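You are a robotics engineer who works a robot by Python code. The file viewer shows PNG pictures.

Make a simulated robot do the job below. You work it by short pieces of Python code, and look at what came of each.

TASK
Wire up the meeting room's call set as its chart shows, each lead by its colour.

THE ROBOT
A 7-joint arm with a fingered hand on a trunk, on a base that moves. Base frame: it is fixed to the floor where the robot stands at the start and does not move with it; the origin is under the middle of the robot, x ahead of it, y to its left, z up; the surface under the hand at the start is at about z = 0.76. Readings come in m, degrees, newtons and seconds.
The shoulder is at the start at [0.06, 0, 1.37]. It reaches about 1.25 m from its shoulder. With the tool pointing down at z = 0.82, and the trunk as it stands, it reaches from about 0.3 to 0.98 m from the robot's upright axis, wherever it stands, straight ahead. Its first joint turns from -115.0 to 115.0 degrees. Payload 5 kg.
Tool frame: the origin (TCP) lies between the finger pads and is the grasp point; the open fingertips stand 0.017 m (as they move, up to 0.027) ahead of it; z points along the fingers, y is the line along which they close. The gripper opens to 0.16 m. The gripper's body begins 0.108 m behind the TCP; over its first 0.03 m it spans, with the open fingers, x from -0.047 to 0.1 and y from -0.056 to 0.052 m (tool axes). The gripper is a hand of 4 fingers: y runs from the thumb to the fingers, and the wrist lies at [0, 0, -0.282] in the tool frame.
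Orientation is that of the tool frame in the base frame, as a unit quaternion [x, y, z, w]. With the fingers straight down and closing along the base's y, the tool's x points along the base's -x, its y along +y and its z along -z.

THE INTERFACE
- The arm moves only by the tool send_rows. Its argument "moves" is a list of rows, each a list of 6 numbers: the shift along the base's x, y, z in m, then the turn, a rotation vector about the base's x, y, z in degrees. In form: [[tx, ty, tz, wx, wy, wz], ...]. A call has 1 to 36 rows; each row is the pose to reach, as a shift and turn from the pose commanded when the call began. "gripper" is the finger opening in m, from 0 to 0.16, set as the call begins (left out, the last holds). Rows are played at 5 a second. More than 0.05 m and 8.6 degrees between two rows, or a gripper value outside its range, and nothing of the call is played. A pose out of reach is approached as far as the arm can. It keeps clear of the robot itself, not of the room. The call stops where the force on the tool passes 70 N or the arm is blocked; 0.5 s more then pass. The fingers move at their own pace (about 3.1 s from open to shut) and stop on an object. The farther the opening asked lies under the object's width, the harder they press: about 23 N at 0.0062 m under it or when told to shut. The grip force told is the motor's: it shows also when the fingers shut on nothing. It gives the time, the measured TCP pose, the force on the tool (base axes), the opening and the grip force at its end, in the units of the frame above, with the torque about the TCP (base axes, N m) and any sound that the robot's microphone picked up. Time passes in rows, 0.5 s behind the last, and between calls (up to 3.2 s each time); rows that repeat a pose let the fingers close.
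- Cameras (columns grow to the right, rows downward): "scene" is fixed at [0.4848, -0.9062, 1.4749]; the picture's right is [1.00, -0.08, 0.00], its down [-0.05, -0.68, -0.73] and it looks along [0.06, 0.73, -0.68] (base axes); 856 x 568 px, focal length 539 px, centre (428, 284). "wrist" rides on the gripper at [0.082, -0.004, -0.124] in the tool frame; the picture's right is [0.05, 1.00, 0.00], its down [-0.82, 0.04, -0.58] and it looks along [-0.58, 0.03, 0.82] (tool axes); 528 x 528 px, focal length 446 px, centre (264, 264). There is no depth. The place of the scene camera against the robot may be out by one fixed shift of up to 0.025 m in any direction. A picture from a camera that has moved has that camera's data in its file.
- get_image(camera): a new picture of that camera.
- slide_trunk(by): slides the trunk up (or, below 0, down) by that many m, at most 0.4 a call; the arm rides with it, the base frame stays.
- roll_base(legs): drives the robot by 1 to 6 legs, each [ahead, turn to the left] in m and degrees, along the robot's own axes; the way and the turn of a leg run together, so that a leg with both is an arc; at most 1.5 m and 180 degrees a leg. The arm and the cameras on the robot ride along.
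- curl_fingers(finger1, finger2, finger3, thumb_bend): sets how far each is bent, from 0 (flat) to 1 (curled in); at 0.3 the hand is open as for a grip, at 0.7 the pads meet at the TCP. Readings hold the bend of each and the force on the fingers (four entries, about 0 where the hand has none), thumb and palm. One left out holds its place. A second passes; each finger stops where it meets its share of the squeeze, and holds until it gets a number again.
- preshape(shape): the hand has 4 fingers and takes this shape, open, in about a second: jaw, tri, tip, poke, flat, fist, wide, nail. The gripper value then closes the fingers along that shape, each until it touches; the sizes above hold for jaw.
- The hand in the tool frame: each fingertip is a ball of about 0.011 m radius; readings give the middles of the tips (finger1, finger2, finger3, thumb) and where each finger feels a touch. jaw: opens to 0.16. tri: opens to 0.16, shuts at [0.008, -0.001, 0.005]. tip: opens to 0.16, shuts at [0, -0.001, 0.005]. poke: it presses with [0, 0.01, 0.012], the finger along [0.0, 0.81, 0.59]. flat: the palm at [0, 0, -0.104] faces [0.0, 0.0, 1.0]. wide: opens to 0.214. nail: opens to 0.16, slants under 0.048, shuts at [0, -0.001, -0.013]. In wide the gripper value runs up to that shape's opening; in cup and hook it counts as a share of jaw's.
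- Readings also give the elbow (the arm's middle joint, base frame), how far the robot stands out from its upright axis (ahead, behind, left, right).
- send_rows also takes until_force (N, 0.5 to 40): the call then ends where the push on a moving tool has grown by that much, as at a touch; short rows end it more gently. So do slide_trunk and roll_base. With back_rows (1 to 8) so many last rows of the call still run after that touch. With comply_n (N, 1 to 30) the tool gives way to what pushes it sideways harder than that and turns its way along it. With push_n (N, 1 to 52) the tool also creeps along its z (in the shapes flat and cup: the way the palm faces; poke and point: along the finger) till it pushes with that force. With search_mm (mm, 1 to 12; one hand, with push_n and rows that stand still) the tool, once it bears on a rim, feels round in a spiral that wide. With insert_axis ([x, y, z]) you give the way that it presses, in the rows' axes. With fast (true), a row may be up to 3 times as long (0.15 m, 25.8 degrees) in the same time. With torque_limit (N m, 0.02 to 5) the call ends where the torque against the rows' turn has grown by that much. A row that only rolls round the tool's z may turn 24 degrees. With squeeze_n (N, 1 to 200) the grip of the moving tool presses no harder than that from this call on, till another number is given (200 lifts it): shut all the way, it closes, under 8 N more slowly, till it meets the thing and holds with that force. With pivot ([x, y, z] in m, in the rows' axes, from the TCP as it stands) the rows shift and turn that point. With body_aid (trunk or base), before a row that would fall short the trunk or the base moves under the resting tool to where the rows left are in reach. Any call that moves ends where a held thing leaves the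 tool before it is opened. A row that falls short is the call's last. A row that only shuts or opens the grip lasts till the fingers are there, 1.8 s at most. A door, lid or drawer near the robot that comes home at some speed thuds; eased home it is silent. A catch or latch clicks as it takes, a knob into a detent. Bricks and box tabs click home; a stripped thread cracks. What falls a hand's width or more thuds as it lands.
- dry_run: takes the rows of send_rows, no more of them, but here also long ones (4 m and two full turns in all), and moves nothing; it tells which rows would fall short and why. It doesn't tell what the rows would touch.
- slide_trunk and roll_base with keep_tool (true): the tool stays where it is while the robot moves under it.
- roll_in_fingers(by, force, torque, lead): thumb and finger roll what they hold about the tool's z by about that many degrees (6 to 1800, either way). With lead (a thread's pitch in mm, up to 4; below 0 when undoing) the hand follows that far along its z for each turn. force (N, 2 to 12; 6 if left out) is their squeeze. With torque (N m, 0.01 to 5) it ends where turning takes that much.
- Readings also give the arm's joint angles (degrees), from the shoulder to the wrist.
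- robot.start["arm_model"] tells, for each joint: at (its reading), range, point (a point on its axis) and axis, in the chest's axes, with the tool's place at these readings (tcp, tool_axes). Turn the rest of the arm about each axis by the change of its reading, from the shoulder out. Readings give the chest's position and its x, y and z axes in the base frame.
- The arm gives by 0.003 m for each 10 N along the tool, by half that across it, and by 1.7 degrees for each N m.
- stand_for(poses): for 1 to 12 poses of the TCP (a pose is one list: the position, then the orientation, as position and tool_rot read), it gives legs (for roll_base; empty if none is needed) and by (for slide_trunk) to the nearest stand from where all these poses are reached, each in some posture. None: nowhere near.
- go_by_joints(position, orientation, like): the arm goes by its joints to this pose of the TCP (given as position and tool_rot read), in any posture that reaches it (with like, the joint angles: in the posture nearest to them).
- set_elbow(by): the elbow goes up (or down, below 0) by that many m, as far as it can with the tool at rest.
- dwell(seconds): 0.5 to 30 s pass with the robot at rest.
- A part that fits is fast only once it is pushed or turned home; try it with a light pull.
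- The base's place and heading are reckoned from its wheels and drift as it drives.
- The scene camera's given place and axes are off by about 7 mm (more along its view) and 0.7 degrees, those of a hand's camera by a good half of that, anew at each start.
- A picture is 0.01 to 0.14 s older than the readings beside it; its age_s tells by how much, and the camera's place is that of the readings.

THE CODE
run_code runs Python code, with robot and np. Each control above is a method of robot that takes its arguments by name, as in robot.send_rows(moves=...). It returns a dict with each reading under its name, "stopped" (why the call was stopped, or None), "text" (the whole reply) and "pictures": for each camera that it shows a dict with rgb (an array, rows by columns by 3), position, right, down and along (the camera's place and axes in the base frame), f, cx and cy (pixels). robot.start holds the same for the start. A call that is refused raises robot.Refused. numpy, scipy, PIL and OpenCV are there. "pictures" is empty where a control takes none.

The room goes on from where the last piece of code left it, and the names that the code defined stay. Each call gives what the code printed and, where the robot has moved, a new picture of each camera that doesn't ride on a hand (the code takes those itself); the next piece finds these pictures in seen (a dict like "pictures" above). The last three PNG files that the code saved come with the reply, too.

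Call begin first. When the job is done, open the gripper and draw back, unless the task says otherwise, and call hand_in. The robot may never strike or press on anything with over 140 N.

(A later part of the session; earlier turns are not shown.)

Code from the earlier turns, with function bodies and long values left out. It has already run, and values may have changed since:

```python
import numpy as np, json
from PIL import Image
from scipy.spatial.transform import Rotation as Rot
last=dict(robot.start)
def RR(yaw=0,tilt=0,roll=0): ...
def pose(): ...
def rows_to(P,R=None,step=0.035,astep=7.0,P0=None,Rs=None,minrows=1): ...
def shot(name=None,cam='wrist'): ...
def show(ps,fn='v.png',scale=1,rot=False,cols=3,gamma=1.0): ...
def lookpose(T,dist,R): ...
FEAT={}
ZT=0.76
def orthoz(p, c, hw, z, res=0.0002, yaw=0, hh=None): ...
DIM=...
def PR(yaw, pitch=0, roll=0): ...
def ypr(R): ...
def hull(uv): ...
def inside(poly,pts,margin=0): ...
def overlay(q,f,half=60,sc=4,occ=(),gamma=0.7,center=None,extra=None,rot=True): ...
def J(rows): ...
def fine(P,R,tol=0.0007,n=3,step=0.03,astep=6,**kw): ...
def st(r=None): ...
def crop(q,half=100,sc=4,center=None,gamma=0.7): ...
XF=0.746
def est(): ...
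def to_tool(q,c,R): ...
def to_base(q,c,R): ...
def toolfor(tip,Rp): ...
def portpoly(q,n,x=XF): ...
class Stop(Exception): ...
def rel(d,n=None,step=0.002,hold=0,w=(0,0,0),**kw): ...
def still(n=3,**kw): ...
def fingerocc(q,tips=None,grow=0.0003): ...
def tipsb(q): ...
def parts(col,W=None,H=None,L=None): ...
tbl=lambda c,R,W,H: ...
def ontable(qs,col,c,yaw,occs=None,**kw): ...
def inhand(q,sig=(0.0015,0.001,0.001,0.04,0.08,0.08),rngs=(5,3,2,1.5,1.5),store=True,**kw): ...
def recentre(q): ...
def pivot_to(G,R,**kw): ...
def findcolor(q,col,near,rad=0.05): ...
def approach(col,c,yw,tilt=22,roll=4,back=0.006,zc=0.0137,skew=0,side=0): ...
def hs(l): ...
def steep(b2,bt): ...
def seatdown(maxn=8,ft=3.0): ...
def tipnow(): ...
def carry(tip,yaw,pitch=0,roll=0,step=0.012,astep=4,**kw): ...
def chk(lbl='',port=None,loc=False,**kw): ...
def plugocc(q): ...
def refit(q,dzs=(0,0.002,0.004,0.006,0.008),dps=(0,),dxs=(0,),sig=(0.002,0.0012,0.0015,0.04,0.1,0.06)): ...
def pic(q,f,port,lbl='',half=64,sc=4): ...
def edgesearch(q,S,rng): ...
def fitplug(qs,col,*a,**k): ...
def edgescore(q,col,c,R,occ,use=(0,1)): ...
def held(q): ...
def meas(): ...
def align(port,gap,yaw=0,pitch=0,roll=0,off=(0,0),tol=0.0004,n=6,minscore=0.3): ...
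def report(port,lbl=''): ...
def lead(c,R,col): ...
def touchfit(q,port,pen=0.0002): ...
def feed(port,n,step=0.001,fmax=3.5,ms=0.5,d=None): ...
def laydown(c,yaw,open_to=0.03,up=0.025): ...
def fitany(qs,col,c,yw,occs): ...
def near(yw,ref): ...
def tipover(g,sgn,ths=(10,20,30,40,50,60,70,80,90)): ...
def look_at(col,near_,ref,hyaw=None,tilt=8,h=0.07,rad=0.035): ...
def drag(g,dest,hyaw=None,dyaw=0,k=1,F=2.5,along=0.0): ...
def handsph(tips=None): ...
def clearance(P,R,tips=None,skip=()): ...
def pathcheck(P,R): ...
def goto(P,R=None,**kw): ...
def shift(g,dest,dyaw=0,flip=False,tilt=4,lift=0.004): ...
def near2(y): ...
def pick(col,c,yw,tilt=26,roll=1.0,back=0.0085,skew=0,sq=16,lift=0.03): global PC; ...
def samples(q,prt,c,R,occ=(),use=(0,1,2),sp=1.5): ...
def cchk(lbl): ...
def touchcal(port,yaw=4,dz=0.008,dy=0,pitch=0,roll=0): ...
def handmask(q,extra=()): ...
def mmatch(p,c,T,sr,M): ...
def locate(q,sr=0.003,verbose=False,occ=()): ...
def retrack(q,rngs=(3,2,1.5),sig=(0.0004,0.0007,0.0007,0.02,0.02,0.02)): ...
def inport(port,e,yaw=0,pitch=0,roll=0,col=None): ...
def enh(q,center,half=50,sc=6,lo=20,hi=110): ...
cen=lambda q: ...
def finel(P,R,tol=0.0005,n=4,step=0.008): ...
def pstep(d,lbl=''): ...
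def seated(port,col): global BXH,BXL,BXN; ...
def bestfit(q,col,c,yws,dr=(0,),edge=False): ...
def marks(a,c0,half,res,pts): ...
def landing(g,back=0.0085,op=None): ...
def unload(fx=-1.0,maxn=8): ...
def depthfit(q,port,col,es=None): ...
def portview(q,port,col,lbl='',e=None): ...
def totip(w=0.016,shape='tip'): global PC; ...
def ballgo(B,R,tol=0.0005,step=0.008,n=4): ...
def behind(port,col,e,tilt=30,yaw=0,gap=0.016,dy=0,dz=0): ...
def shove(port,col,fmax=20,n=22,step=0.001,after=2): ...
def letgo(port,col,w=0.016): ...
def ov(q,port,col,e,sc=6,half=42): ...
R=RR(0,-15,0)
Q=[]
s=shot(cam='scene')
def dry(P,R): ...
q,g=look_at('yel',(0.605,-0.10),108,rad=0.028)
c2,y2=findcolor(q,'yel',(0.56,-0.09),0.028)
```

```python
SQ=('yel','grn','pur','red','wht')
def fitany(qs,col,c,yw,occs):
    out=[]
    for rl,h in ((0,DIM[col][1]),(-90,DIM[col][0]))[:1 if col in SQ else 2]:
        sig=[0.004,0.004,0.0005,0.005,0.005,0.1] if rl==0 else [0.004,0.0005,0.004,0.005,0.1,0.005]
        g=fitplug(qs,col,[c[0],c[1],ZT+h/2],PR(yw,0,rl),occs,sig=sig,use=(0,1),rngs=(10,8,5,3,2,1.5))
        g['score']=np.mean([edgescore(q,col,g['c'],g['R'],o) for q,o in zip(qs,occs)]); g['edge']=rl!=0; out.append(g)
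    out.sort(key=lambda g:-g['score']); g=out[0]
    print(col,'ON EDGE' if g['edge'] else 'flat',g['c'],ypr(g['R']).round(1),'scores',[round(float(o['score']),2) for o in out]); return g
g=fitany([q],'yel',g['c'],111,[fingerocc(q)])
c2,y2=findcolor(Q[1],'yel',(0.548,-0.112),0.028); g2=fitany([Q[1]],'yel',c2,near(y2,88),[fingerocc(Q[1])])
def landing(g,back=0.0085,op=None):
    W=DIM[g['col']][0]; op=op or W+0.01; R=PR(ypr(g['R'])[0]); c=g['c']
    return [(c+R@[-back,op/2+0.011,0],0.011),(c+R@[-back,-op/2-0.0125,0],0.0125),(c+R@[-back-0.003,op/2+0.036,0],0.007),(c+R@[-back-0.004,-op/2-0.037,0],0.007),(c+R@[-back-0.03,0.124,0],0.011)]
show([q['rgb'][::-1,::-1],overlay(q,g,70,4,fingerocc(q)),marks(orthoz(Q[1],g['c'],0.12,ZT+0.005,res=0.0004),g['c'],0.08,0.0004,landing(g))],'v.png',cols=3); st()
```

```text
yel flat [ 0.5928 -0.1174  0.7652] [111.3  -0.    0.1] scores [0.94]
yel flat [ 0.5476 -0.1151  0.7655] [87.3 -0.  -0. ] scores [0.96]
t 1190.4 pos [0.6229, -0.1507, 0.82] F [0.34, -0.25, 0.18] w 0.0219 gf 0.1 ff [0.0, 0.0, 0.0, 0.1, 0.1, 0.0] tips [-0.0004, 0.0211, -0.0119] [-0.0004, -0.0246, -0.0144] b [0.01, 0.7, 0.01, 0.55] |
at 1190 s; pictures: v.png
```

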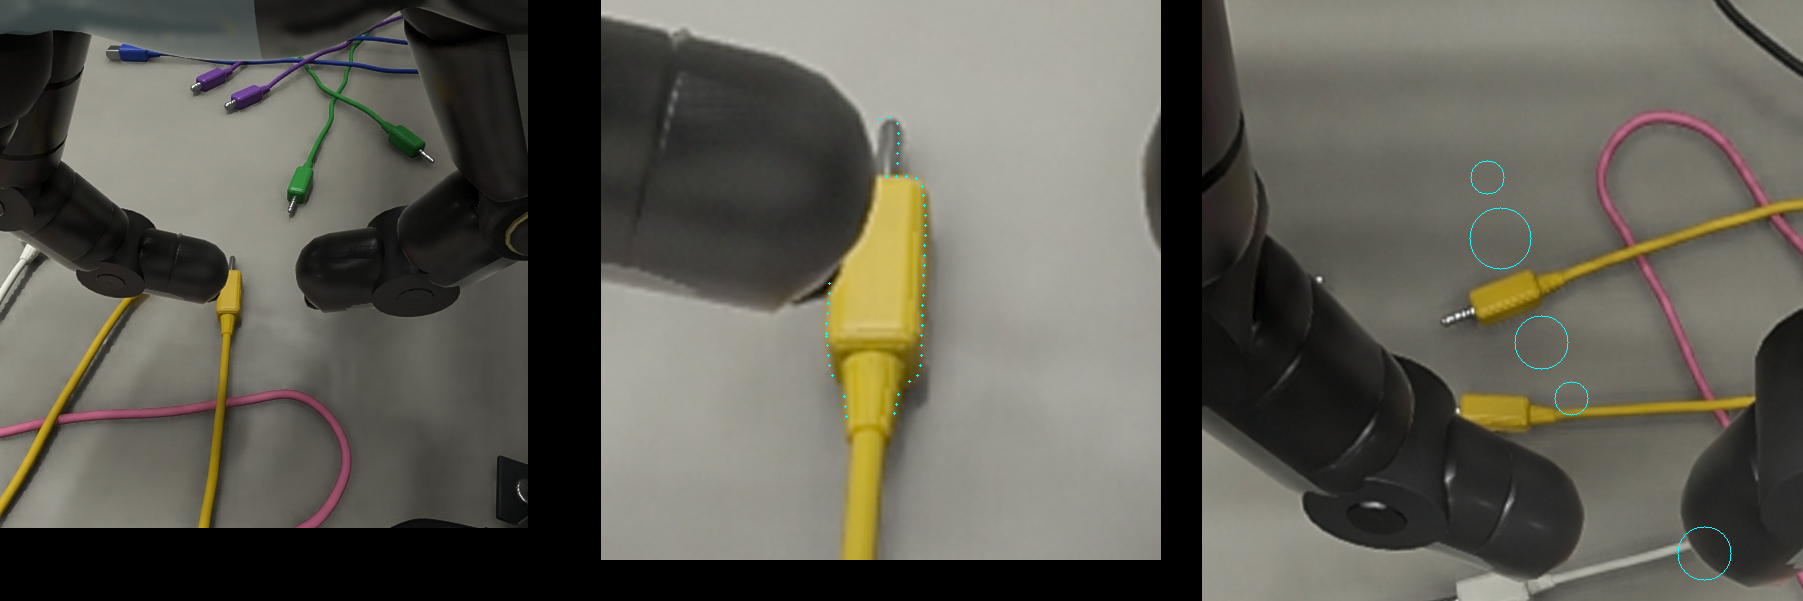

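```python
ims=[]
q,f=pick('yel',g['c'],111.3,skew=3,roll=1.5)
show(ims,'v.png',cols=3); st()
```

```text
yel flat [ 0.5931 -0.1186  0.7656] [111.    0.1   0.1] scores [0.88]
goto None pos [ 0.591  -0.1218  0.7702] err 0.003 0.21 F [0.6, 0.1, -0.5]
heights [ 8.8 14.  33.7 13.3] [4.7, 0.1, 0.0, 0.0, 5.1, 0.1] [-2.8, 0.0, 13.3]
yel [ 0.5936 -0.1192  0.7662] [110.7   0.1  -0.2] rms 0.27 106
balls in plug [[-11.0, 22.5, 7.9], [-10.4, -21.4, 7.0]]
shut [5.0, 13.6, 1.5, 0.0, 15.8, 0.0] 0.0069
inhand tip [ 0.5824 -0.0921  0.793 ] ypr [110.6   1.8  -3. ] rel hand [ -3.7 -23.5  -5.9] balls in plug [[-11.3, 15.0, 7.2], [-9.6, -15.9, 8.2]] rms 0.22 46
t 1207.6 pos [0.5937, -0.1237, 0.7879] F [-0.11, 0.01, 0.0] w 0.1297 gf 9.0 ff [0.0, 9.0, 0.1, 0.0, 8.6, 0.0] tips [0.0003, 0.0155, -0.0117] [-0.001, -0.0152, -0.0149] b [0.0, 0.73, 0.02, 0.87] | touch: [-, [0.0008, 0.0058, -0.0118], -, [0.0006, -0.0055, -0.0117]]
at 1208 s; pictures: scene, v.png
```

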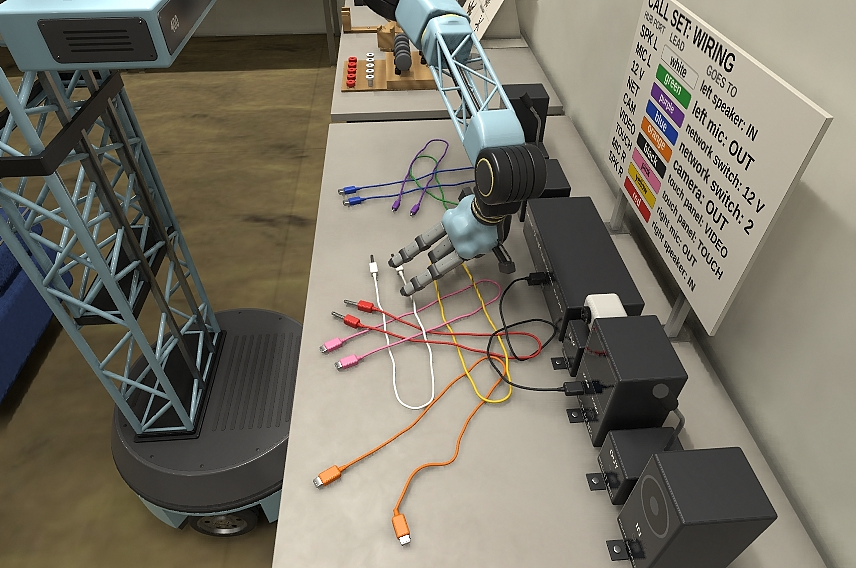

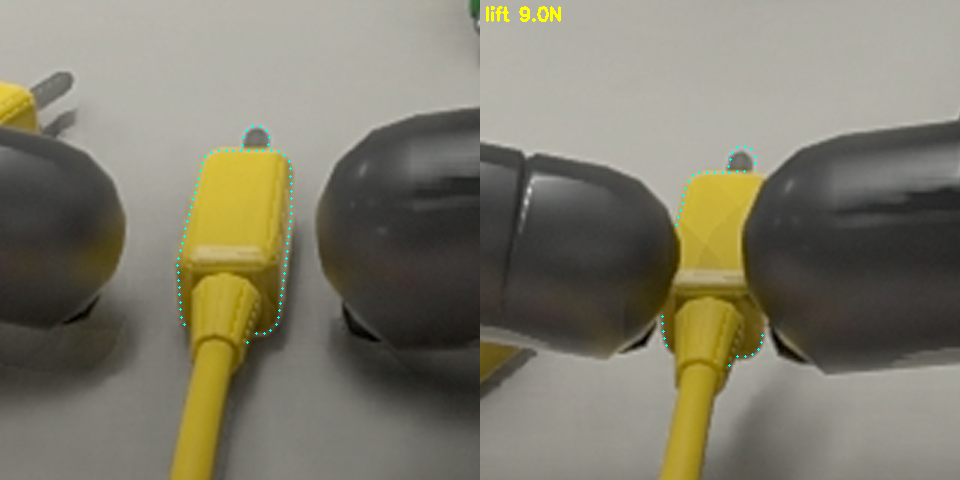

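```python
ims=[]
def route(pts,ms=0.5,step=0.008,astep=3):
    for p in pts:
        tip,yw=p[:2]; carry(tip,yw,*p[2:],hold=2,step=step,astep=astep); s=cchk(str(yw))
        if s<ms: raise Stop('plug moved in the grip')
try:
    route([((0.60,-0.13,0.81),90),((0.62,-0.19,0.815),55),((0.655,-0.24,0.815),20),((0.715,-0.26,0.81),2)])
    q,f=chk('near',port='hMICR',use=(0,1),sig=(0.0004,0.0007,0.0007,0.02,0.02,0.02),rngs=(3,2,1.5))
finally: show(ims,'v.png',cols=3); st()
```

```text
90 0.91 [-0.1, -0.5, -0.6] 9.0 [-0.0004, 0.006, -0.0115] [0.0003, -0.005, -0.0121]
55 0.92 [-0.3, -0.7, -0.6] 9.1 [-0.0003, 0.0069, -0.012] [-0.0007, -0.0048, -0.0124]
20 0.9 [0.7, 0.7, 0.2] 8.8 [0.0, 0.0069, -0.0122] [-0.0006, -0.0049, -0.0125]
2 0.84 [0.1, 0.4, -0.2] 8.9 [-0.0004, 0.0074, -0.0124] [-0.0001, -0.0052, -0.0117]
locate [('l_hVID', 0.9), ('hTOU', 0.91), ('l_hTOU', 0.9), ('hMICR', 0.89), ('l_hMICR', 0.92), ('l_hSPKR', 0.93)] d [ 0.3 -0.2  0.5] [ 0.01 -0.01 -0.01] res 0.08
inhand tip [ 0.7147 -0.26    0.8098] ypr [2.2 1.  0.1] rel hand [ -3.5 -22.6  -5.6] balls in plug [[-11.1, 14.8, 7.3], [-9.4, -16.1, 8.4]] rms 0.2 46
t 1217.6 pos [0.6811, -0.2611, 0.804] F [0.35, 0.13, -0.43] w 0.1294 gf 8.8 ff [0.1, 8.9, 0.0, 0.0, 8.4, 0.0] tips [0.0003, 0.0155, -0.0117] [-0.001, -0.0152, -0.0149] b [0.0, 0.73, 0.02, 0.87] | touch: [-, [-0.0004, 0.0074, -0.0124], -, [-0.0001, -0.0052, -0.0117]]
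at 1218 s; pictures: scene, v.png
```

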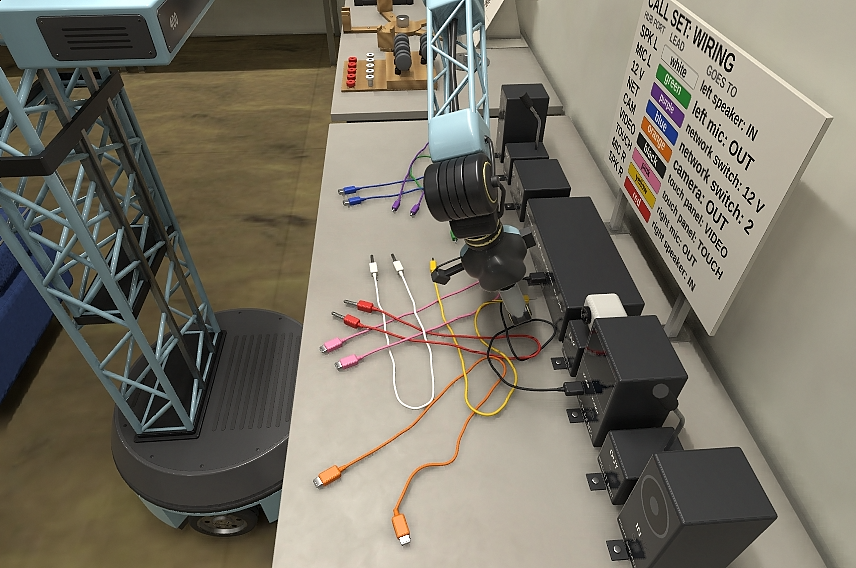

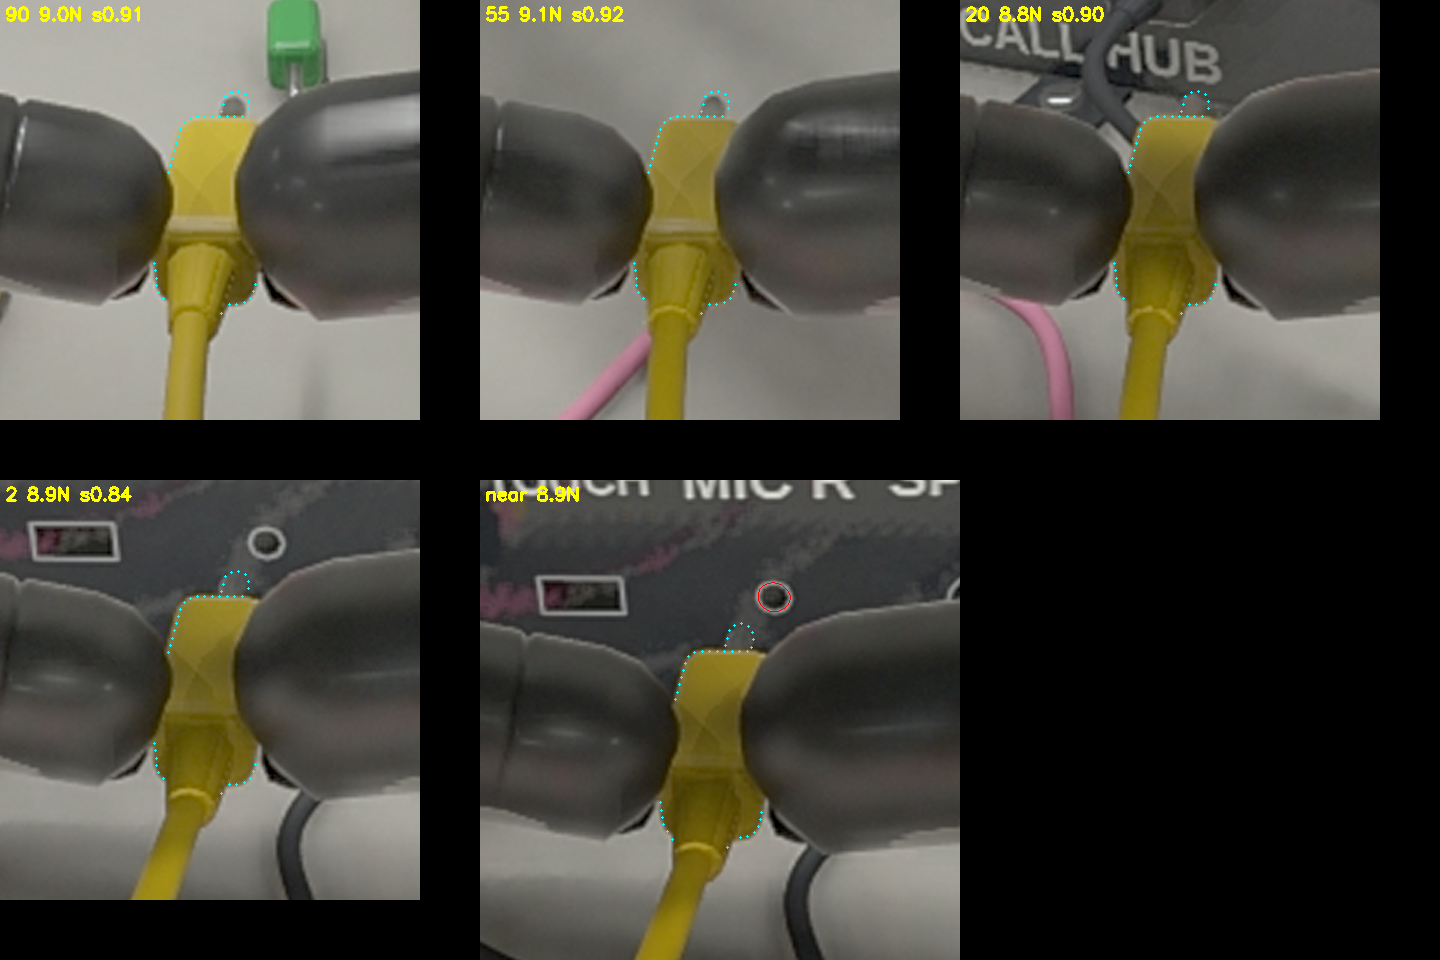

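```python
ims=[]
try:
    ok=touchcal('hMICR',yaw=0.5,dz=0.006); print(ok)
    q,f=meas(); print('score',f['score']); f=retrack(q); 
    q,f=align('hMICR',0.002,yaw=0,off=(0,0.0002)); report('hMICR','al')
finally: show(ims,'v.png',cols=3)
```

```text
align 1 [0.1 1.  1. ] [-0.3  0.   0.3] score 0.88
 align 1 [ 0.4 -0.1 -0.4] [-0.3 -0.1  0.3] score 0.81
touch at 0.5 [-2.16, 0.09, 0.18] [0.03, -0.07, 0.01] [0.0, 8.7, 0.0, 0.1, 8.2, 0.1] score 0.73 f3x 0.7393082297126206
shift along ray mm [-0.3 -0.   0.2]
True
score 0.7913979358839776
inhand tip [ 0.7429 -0.2596  0.8069] ypr [-0.1  2.1  1.2] rel hand [ -3.5 -20.5  -4.7] balls in plug [[-10.5, 14.2, 6.9], [-9.3, -16.0, 9.4]] rms 0.24 49
 align 2 [0.6 0.3 0.3] [ 0.2  0.3 -0.4] score 0.9
al depth -2.6 dy -0.3 dz -0.1 ypr [ 0.4  0.3 -0.2] score 0.90 f3x 0.7365 F [0.28, 0.29, 0.18] ff [0.1, 8.6, 0.1, 0.0, 7.7, 0.0]
at 1233 s; pictures: scene, v.png
```

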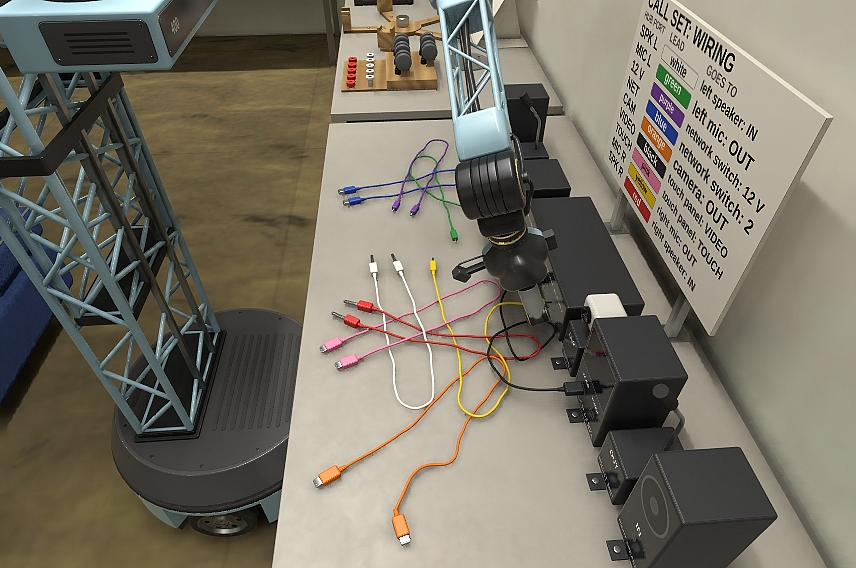

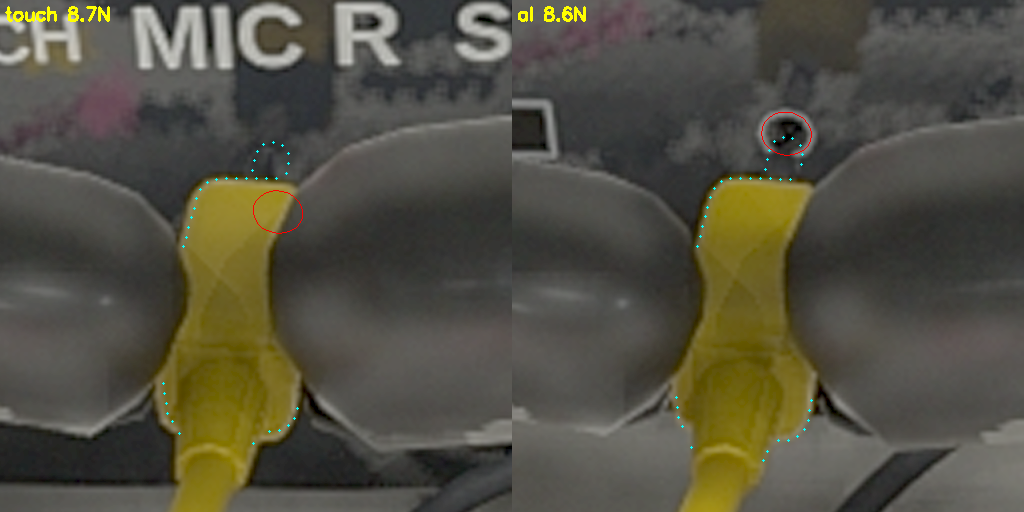

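```python
ims=[]
rel([0,0.0002,0.0002],n=1,hold=1)
q,f=feed('hMICR',8,fmax=3,ms=0.4)
show(ims,'v.png',cols=3)
```

```text
depth -1.1 dy 0.8 dz 0.3 [-0.11, -0.01, -0.07] Mz 0.01 [8.5, 0.1, 0.0, 7.7] score 0.91  
depth -0.1 dy 0.7 dz 0.1 [0.02, 0.31, -0.15] Mz 0.01 [8.4, 0.0, 0.0, 7.7] score 0.91  
depth 0.9 dy 0.5 dz 0.1 [-0.84, -0.38, 0.25] Mz 0.0 [8.4, 0.1, 0.0, 8.3] score 0.89  
depth 1.1 dy 0.8 dz 0.2 [-3.0, -1.59, 0.19] Mz -0.07 [8.7, 0.1, 0.0, 9.5] score 0.88
at 1237 s; pictures: scene, v.png
```

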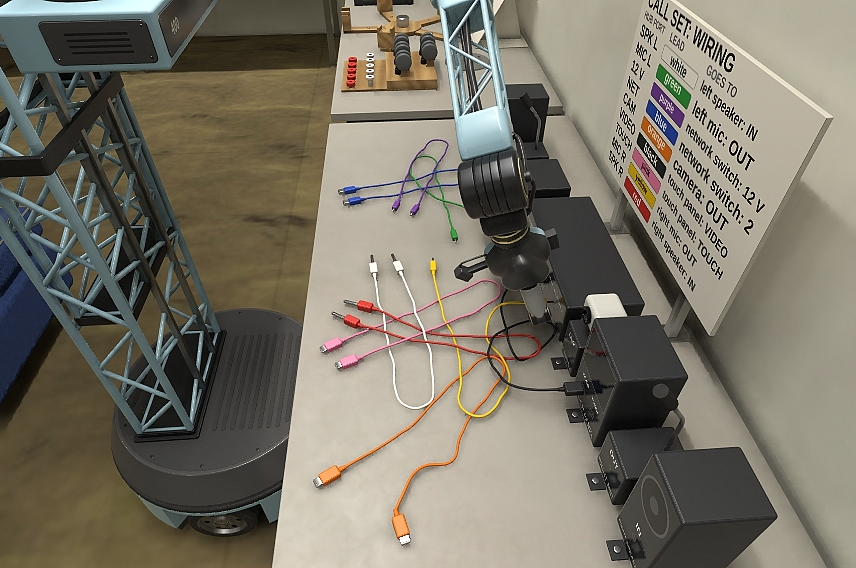

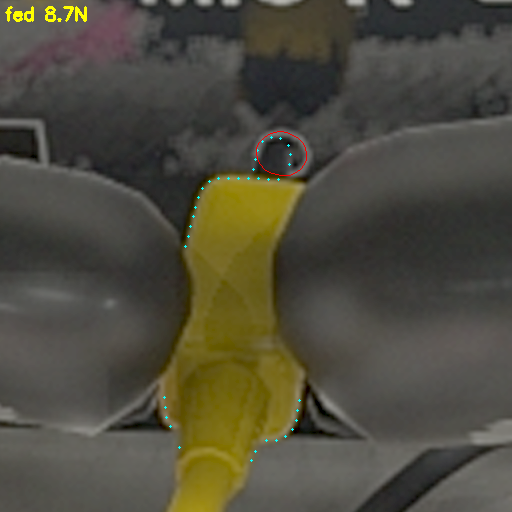

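```python
ims=[]
def feedc(port,n,step=0.001,fmax=9,k=0.0003,dmax=None):
    X=FEAT[port]['X']
    for i in range(n):
        F=np.array(last.get('mean force',last['contact_force'])); f3=last['finger forces'][2]
        lat=np.where(np.abs(F[1:])>0.7,np.clip(F[1:]*k,-0.0005,0.0005),0)
        if f3>0.5: lat[1]=0
        r=rel([step,lat[0],lat[1]],n=1,hold=3); F=r['mean force']; q,f=meas(); e=(f['tip']-[XF,X[1],X[2]])*1000
        print('depth %.1f dy %.1f dz %.1f'%tuple(e),F,'M',r['moment'],r['finger forces'][1:5],'score %.2f'%f['score'],r.get('heard',''),r['stopped'] or '')
        if -F[0]-r['finger forces'][2]*0.85>fmax or r['stopped'] or r.get('heard') or r['finger forces'][2]>3.5 or (dmax and e[0]>dmax*1000): break
    pic(q,f,port,'fed'); return q,f
rel([-0.0005,-0.0008,0],n=1,hold=3); report('hMICR','moved')
q,f=feedc('hMICR',8,fmax=5)
show(ims,'v.png',cols=3)
```

```text
moved depth 1.2 dy 0.1 dz 0.1 ypr [ 0.4  0.3 -0.2] score 0.86 f3x 0.7403 F [-0.56, -0.22, 0.11] ff [0.0, 8.5, 0.1, 0.0, 8.1, 0.0]  
depth 1.9 dy -0.3 dz 0.2 [-0.66, -0.6, -0.02] M [-0.02, 0.0, -0.02] [8.5, 0.0, 0.0, 8.4] score 0.83  
depth 2.8 dy -0.5 dz 0.3 [-1.93, -0.43, 0.15] M [0.0, -0.04, -0.03] [8.4, 0.0, 0.0, 8.4] score 0.82  
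depth 3.6 dy -0.7 dz 0.5 [-2.9, -0.31, 0.36] M [-0.02, -0.04, 0.01] [8.6, 0.0, 0.1, 8.1] score 0.83  
depth 4.4 dy -1.0 dz -0.2 [-4.34, -0.19, 0.48] M [-0.02, -0.08, 0.02] [8.9, 0.0, 0.0, 8.1] score 0.69  
depth 4.3 dy -0.6 dz 0.3 [-3.67, -0.86, 0.45] M [0.0, -0.01, -0.04] [9.0, 0.0, 0.0, 9.2] score 0.79  
depth 5.9 dy -0.8 dz 0.4 [-3.24, 0.02, 0.24] M [-0.01, -0.02, 0.02] [8.8, 0.0, 0.0, 8.4] score 0.78  
depth 6.9 dy -1.0 dz 0.5 [-2.97, 0.09, 0.64] M [0.02, -0.02, -0.01] [8.8, 0.1, 0.1, 7.9] score 0.78  
depth 7.4 dy -0.9 dz 0.2 [-4.85, -0.18, 1.09] M [-0.03, -0.09, 0.07] [9.0, 0.5, 0.0, 8.1] score 0.71
at 1246 s; pictures: scene, v.png
```

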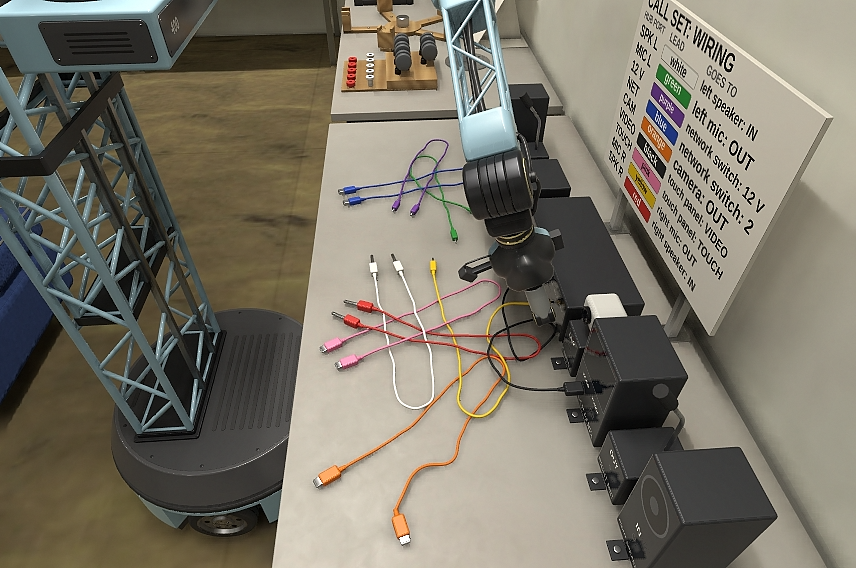

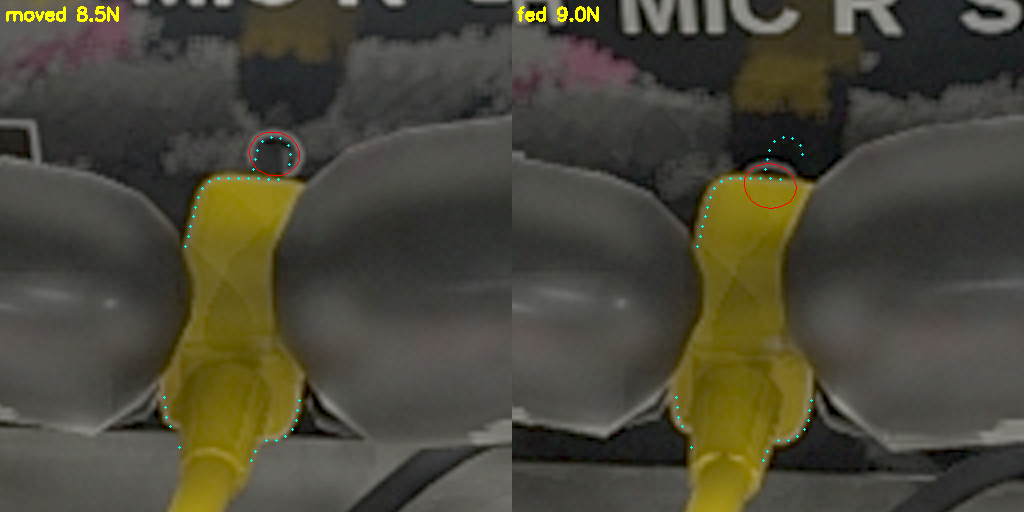

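```python
ims=[]
q,f=feedc('hMICR',3,fmax=8)
def release(port,col,back=0.0012):
    rel([-back,0,0],n=1,hold=2)
    still(6,gripper=DIM[col][0]+0.011,squeeze_n=200); print('opened',last['mean force'],last['finger forces'])
    rel([-0.004,0,0.012],step=0.003); rel([-0.012,0,0.02],step=0.006,hold=3)
    q=locate(est()); return portview(q,port,col,'released')
if not last.get('heard'):
    e,s=release('hMICR','yel')
show(ims,'v.png',cols=3)
```

```text
depth 8.1 dy -0.9 dz 0.5 [-6.88, -0.54, 0.48] M [-0.04, -0.12, 0.07] [9.1, 0.9, 0.0, 8.8] score 0.76  
depth 8.4 dy -1.2 dz 0.6 [-7.44, 0.24, 0.4] M [-0.04, -0.08, 0.13] [9.5, 1.1, 0.1, 8.1] score 0.72  
depth 9.0 dy -1.1 dz 0.6 [-8.92, -0.13, 0.38] M [-0.07, -0.12, 0.17] [9.5, 1.7, 0.0, 8.4] score 0.69  
opened [-4.72, -0.74, -0.46] [0.0, 0.1, 3.9, 0.1, 0.1, 0.1]
released depth 8.5 score 0.79
at 1255 s; pictures: scene, v.png
```

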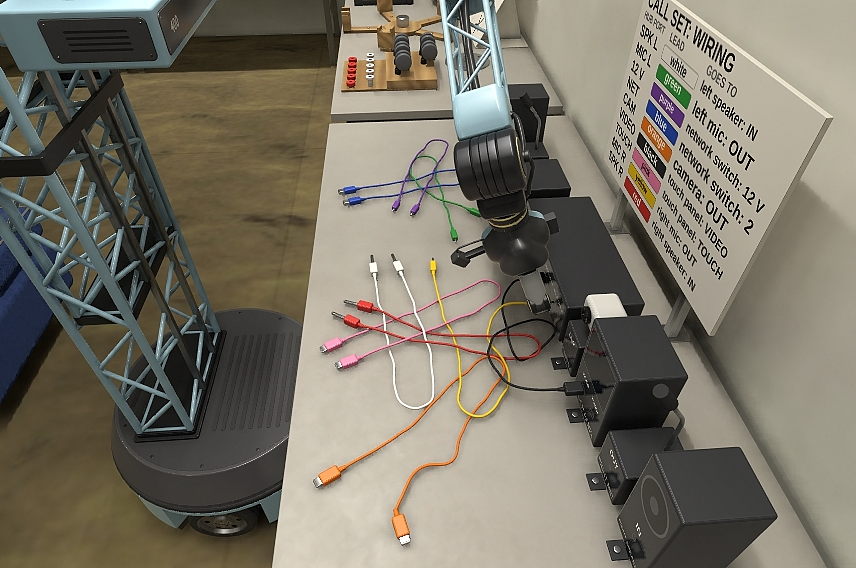

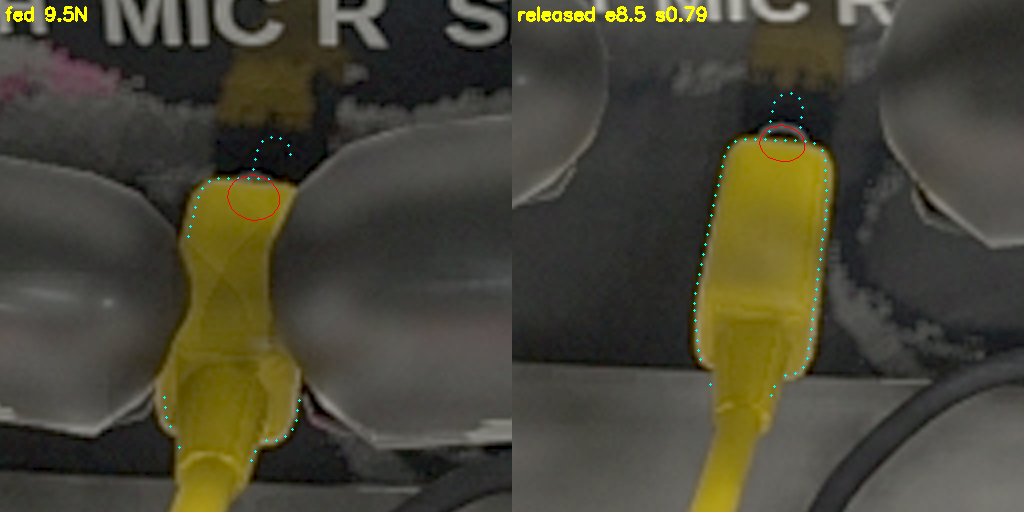

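```python
ims=[]
def home(port,col,e,dy=0,dz=0,fmax=20,yaw=0,tilt=30,reshape=True,w=0.018):
    if reshape:
        p,_=pose(); goto(np.array([min(p[0],0.675),p[1],max(p[2],0.84)]),step=0.012); totip(w)
    q=behind(port,col,e,gap=0.0165,dy=dy,dz=dz,yaw=yaw,tilt=tilt); portview(q,port,col,'behind')
    still(8,gripper=0.003,squeeze_n=6); print('closed',last['mean force'],last['finger forces'])
    ok,q=shove(port,col,fmax=fmax,after=99,stopafter=13.5); portview(q,port,col,'pushed')
    if ok: letgo(port,col); seated(port,col)
    return ok
def shove(port,col,fmax=20,n=30,step=0.001,after=2,stopafter=13.5):
    X=FEAT[port]['X']; snapped=False; k=0; q=locate(est()); tb=tipsb(q); y0=0.5*(tb[1][1]+tb[3][1])
    for i in range(n):
        tb=tipsb(q); m=0.5*(tb[1]+tb[3]); dy=np.clip(y0-m[1],-0.0003,0.0003); dz=np.clip(X[2]-m[2],-0.0003,0.0003)
        r=rel([step,dy if abs(y0-m[1])>0.0004 else 0,dz if abs(X[2]-m[2])>0.0004 else 0],n=1,hold=3); q=locate(est()); tb=tipsb(q); m=0.5*(tb[1]+tb[3])
        print('ball x %.4f dy %.1f dz %.1f'%(m[0],(m[1]-X[1])*1000,(m[2]-X[2])*1000),r['mean force'],r['finger forces'][1:5],r.get('heard',''),r['stopped'] or '')
        if snapped: k+=1
        if r.get('heard'): snapped=True
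        if k>after or abs(r['mean force'][0])>(stopafter if k else fmax) or r['stopped'] or r['finger forces'][2]>3 or m[0]>0.7075: break
    return snapped,q
try: print(home('hMICR','yel',0.0085))
finally: show(ims,'v.png',cols=3)
```

```text
above depth 8.5 score 0.76
balls [[0.6977, -0.2406, 0.7989], [0.6966, -0.282, 0.8002]] [-0.12, -0.43, -0.26]
behind depth 9.0 score 0.76
closed [-1.45, 0.37, 0.04] [0.0, 0.9, 0.0, 0.0, 0.9, 0.1]
ball x 0.6973 dy -2.2 dz -0.8 [-2.88, 0.34, 0.19] [1.3, 0.0, 0.1, 1.0]  
ball x 0.6976 dy -2.4 dz -0.7 [-5.2, 0.38, 0.12] [1.6, 0.1, 0.0, 1.3]  
ball x 0.6976 dy -1.7 dz 0.4 [-6.05, -0.16, 0.3] [1.6, 0.0, 0.1, 1.6]  
ball x 0.6982 dy -1.7 dz -0.0 [-8.13, -0.17, 0.02] [1.9, 0.0, 0.0, 1.9]  
ball x 0.6988 dy -1.7 dz 0.1 [-9.79, 0.58, -0.14] [2.2, 0.0, 0.0, 2.3]  
ball x 0.6988 dy -1.6 dz 0.1 [-9.59, 0.12, 0.2] [2.2, 0.1, 0.1, 2.2]  
ball x 0.6993 dy -1.4 dz -0.2 [-10.59, 0.02, 0.04] [2.3, 0.0, 0.0, 2.3]  
ball x 0.6997 dy -1.7 dz -0.1 [-12.25, 0.01, 0.41] [2.5, 0.0, 0.0, 2.6]  
ball x 0.7021 dy -0.6 dz 0.2 [-8.4, 0.52, 0.12] [2.1, 0.0, 0.1, 1.9] snap 
ball x 0.7027 dy -0.8 dz 0.4 [-9.01, -0.02, -0.31] [2.2, 0.0, 0.0, 2.2]  
ball x 0.7036 dy -1.0 dz 0.5 [-10.42, 0.34, 0.54] [2.6, 0.1, 0.1, 2.4]  
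ball x 0.7039 dy -1.1 dz 0.1 [-12.07, 0.56, 1.13] [3.0, 0.1, 0.1, 2.5]  
ball x 0.7041 dy -0.9 dz -0.3 [-14.25, 1.38, 1.74] [3.7, 0.0, 0.0, 2.9]  
pushed depth 14.5 score 0.81
unloaded [-1.25, -0.12, 0.49] [0.1, 1.1, 0.1, 0.0, 1.0, 0.1]
goto None pos [ 0.6712 -0.2632  0.8492] err 0.0032 0.17 F [-0.5, 0.3, -0.2]
seat depth 14.0 score 0.86
True
at 1290 s; pictures: scene, v.png
```

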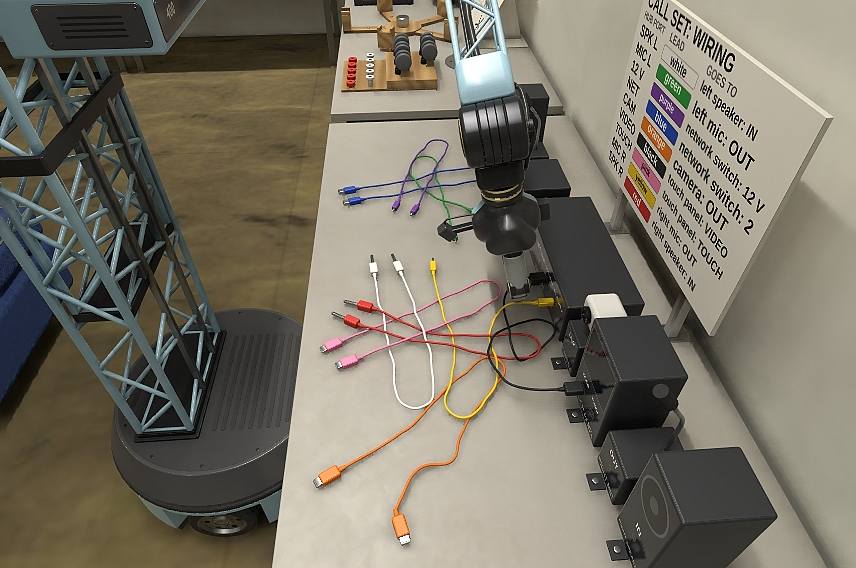

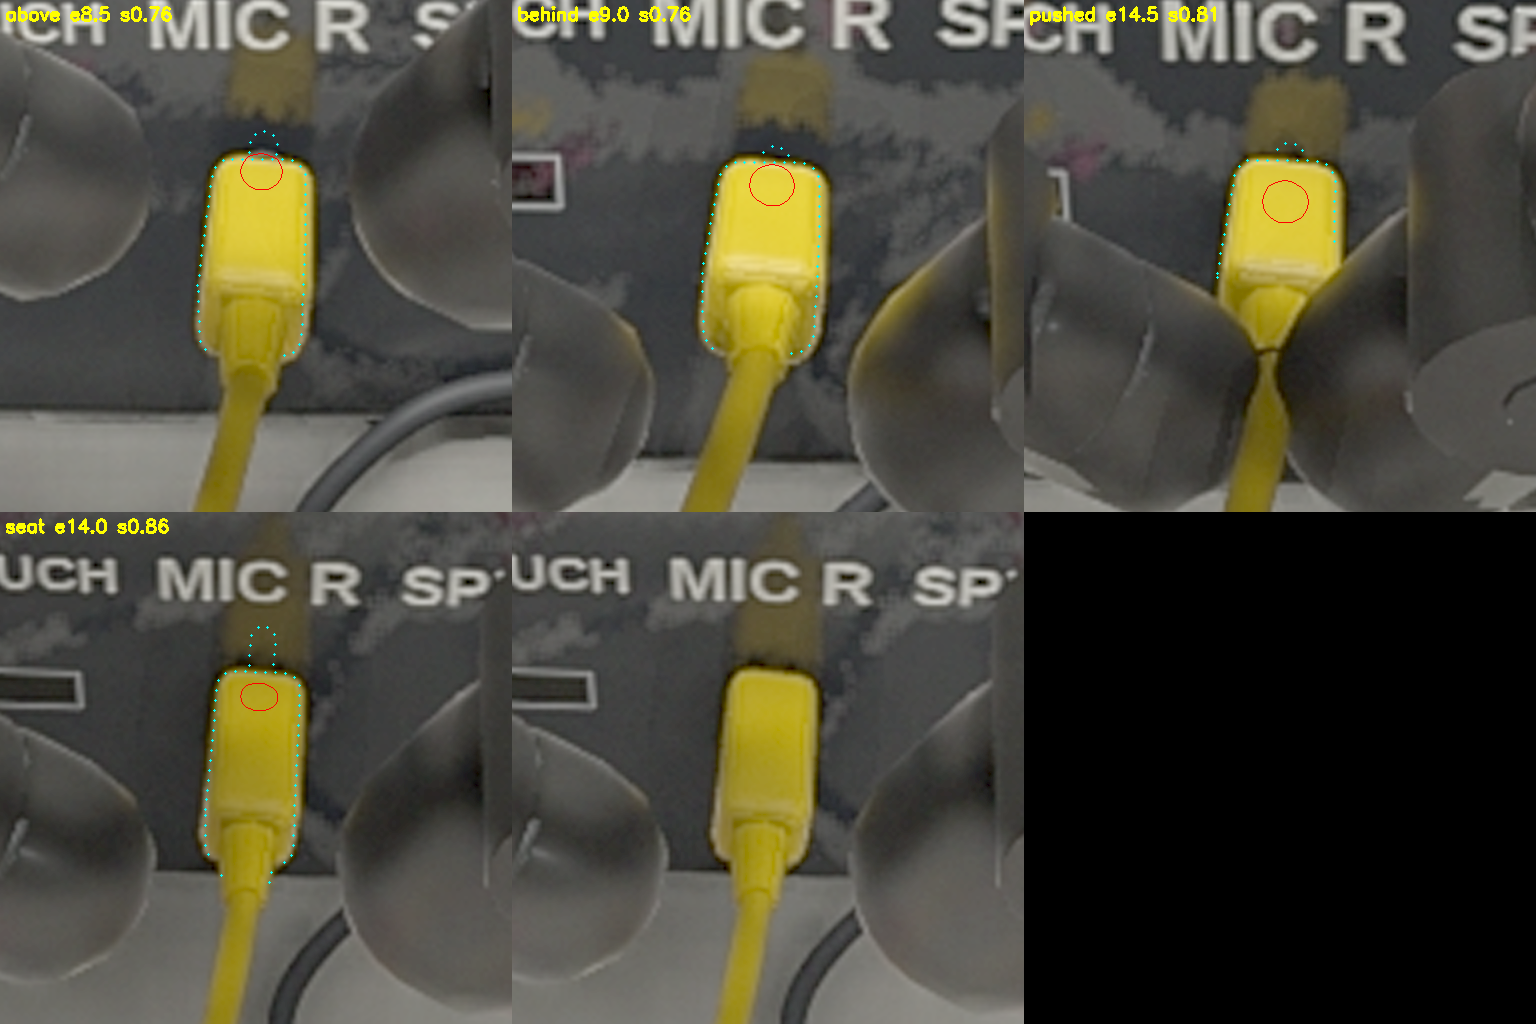

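```python
goto(np.array([0.60,-0.24,0.93]),RR(0,10,0),step=0.025)
print(last['joint angles'],[l for l in last['text'].split('\n') if 'allow' in l])
def drypath(wps):
    p0,r0=pose(); rows=[np.r_[np.array(P)-p0,Rot.from_matrix(R@r0.T).as_rotvec(degrees=True)] for P,R in wps]
    r=robot.dry_run(moves=J(rows)); print(r['text'][:900])
W=[([0.58,-0.2,0.93],RR(y,5,0)) for y in range(-30,-271,-30)]+[([0.548,-0.125,0.80],RR(-273,26,0)),([0.548,-0.125,0.77],RR(-273,26,0))]
drypath(W)
W2=W+[([x,y,0.82],RR(yw,26,0)) for x,y,yw in [(0.50,-0.17,-250),(0.45,-0.25,-225),(0.42,-0.35,-195),(0.42,-0.45,-165),(0.45,-0.55,-135),(0.50,-0.6,-105),(0.55,-0.62,-75),(0.6,-0.61,-45),(0.65,-0.59,-20),(0.72,-0.57,0)]]
drypath(W2)
```

```text
[-24.5, 82.4, -63.0, 118.1, -72.3, -63.7, -8.5] ["joints allow a turn about the tool's z of: [180.0, -170.0]"]
would fall short: row 6, 7 (row 6: joint 7 at its end (1 is at the shoulder); short by 0.002 m and 16.0 degrees; another posture of the arm reaches the last pose; with body_aid the robot looks for a place from which the rows are in reach)
fingertips at the last pose, as now bent (base frame): [[0.422, -0.151, 0.768], [0.528, -0.12, 0.763], [0.423, -0.097, 0.796], [0.568, -0.124, 0.765]]
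would fall short: row 6, 7 (row 6: joint 7 at its end (1 is at the shoulder); short by 0.002 m and 16.0 degrees; another posture of the arm reaches the last pose; with body_aid the robot looks for a place from which the rows are in reach)
fingertips at the last pose, as now bent (base frame): [[0.686, -0.446, 0.818], [0.722, -0.55, 0.813], [0.739, -0.444, 0.846], [0.72, -0.59, 0.815]]
at 1292 s; pictures: scene
```

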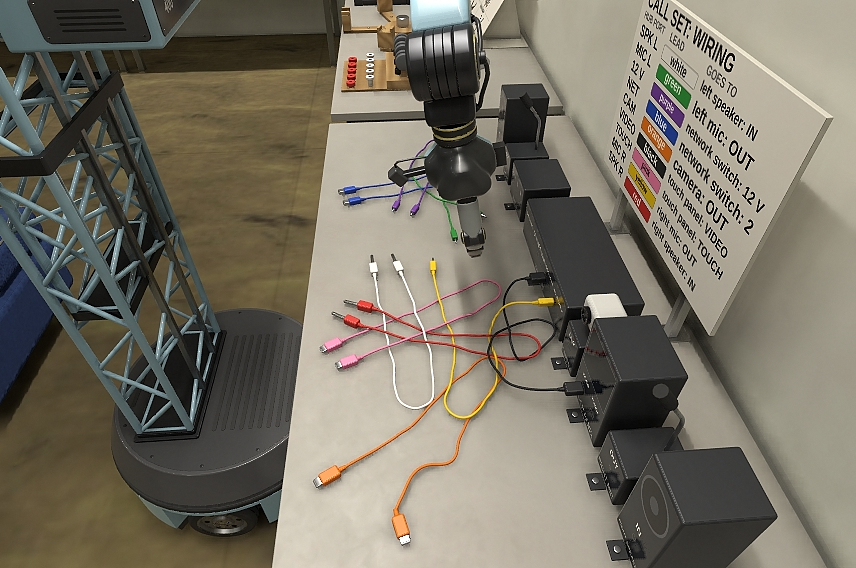

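```python
ims=[]
totip(0.022,'nail')
goto(np.array([0.56,-0.15,0.90]),RR(50,8,0))
q,g=look_at('yel',(0.5476,-0.115),87,rad=0.028)
try: q,f=pick('yel',g['c'],ypr(g['R'])[0],skew=4,roll=1.5)
finally: show(ims,'v.png',cols=3); st()
```

```text
goto None pos [ 0.5574 -0.149   0.8977] err 0.0036 0.37 F [0.2, 0.5, 0.3]
yel flat [ 0.5475 -0.1139  0.7653] [86.7 -0.1  0. ] scores [0.96]
yel flat [ 0.5469 -0.1128  0.7656] [87.2  0.1  0.1] scores [0.88]
heights [ 9.2 13.  32.8 13.2] [3.7, 0.0, 0.0, 0.1, 5.0, 0.0] [-0.1, 1.5, 9.1]
yel [ 0.5479 -0.116   0.7662] [86.9  0.1 -0.2] rms 0.28 107
balls in plug [[-6.8, 20.4, 6.9], [-4.5, -23.9, 6.9]]
shut [5.1, 13.9, 0.0, 0.0, 15.4, 0.0] 0.006
inhand tip [ 0.5495 -0.0875  0.7939] ypr [88.9  0.1 -1.9] rel hand [ -2.5 -25.9  -4.8] balls in plug [[-6.5, 14.1, 5.7], [-7.1, -15.3, 7.0]] rms 0.24 37
t 1318.4 pos [0.5477, -0.1164, 0.7899] F [-0.61, 0.01, -0.51] w 0.1286 gf 8.9 ff [0.0, 9.6, 0.1, 0.1, 9.2, 0.0] tips [0.0002, 0.0138, -0.011] [0.0004, -0.0154, -0.0146] b [0.0, 0.73, 0.02, 0.87] | touch: [-, [0.0001, 0.0058, -0.0117], -, [0.0008, -0.0059, -0.0118]]
at 1318 s; pictures: scene, v.png
```

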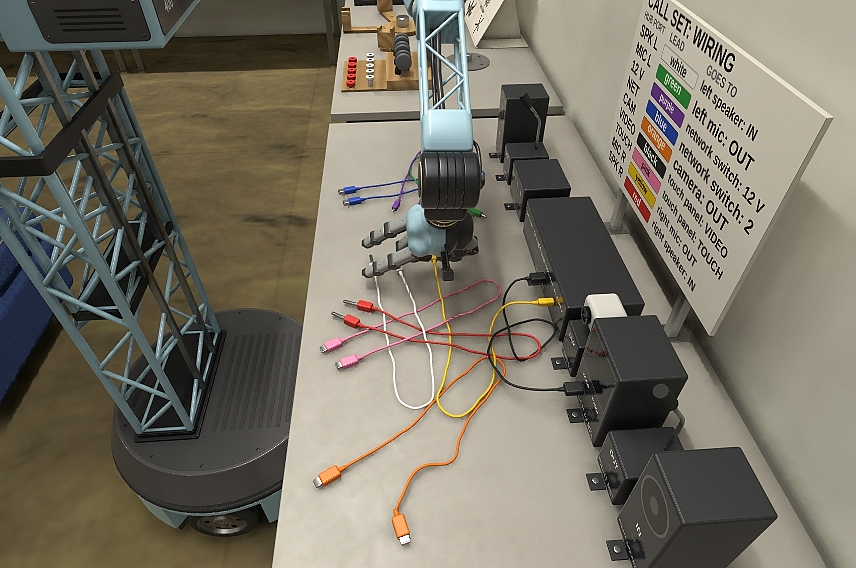

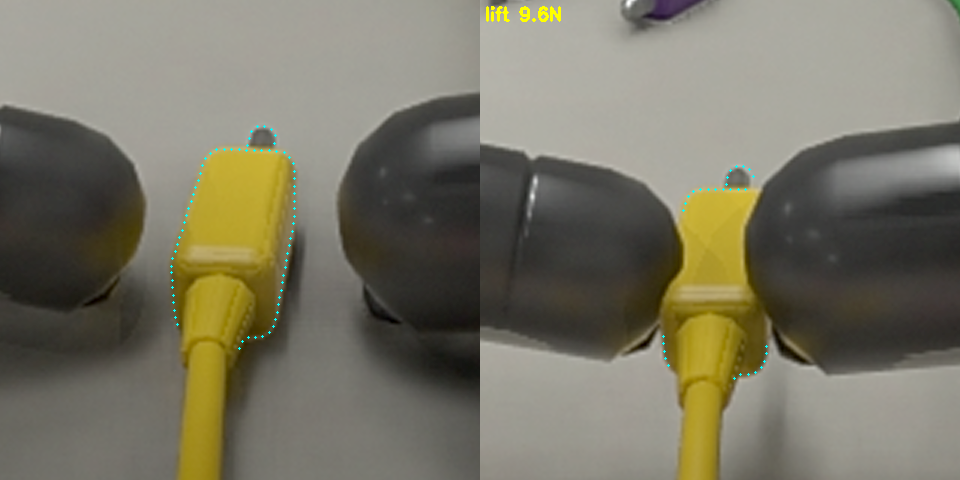

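```python
ims=[]; sc=[]
try:
    route([((0.56,-0.16,0.83),70),((0.58,-0.25,0.84),35),((0.60,-0.35,0.84),0)]); sc.append(shot(cam='scene'))
    route([((0.61,-0.45,0.83),-25),((0.63,-0.53,0.82),-25)])
finally: show(ims,'v.png',cols=3); st(); show(sc,'o.png')
```

```text
70 0.94 [0.4, 0.5, -0.3] 9.6 [0.0003, 0.0063, -0.0126] [0.0009, -0.0051, -0.0121]
35 0.89 [-0.7, -0.5, -1.2] 9.4 [0.0005, 0.0065, -0.0122] [0.0008, -0.0056, -0.0122]
0 0.41 [-0.6, 0.5, -0.2] 9.2 [0.0, 0.0064, -0.0118] [0.0001, -0.0059, -0.0119]
t 1326.8 pos [0.5692, -0.3502, 0.8362] F [0.34, -0.15, 0.18] w 0.1282 gf 9.3 ff [0.0, 9.2, 0.1, 0.0, 8.2, 0.0] tips [0.0002, 0.0138, -0.011] [0.0004, -0.0154, -0.0146] b [0.0, 0.73, 0.02, 0.87] | touch: [-, [0.0, 0.0064, -0.0118], -, [0.0001, -0.0059, -0.0119]]
Traceback (most recent call last):
  File "code114", line 6, in <module>
    finally: show(ims,'v.png',cols=3); st(); show(sc,'o.png')
                                             ~~~~^^^^^^^^^^^^
  File "code3", line 41, in show
    h=max(a.shape[0] for a in ims); w=max(a.shape[1] for a in ims)
ValueError: max() iterable argument is empty
at 1327 s; pictures: scene, v.png
```

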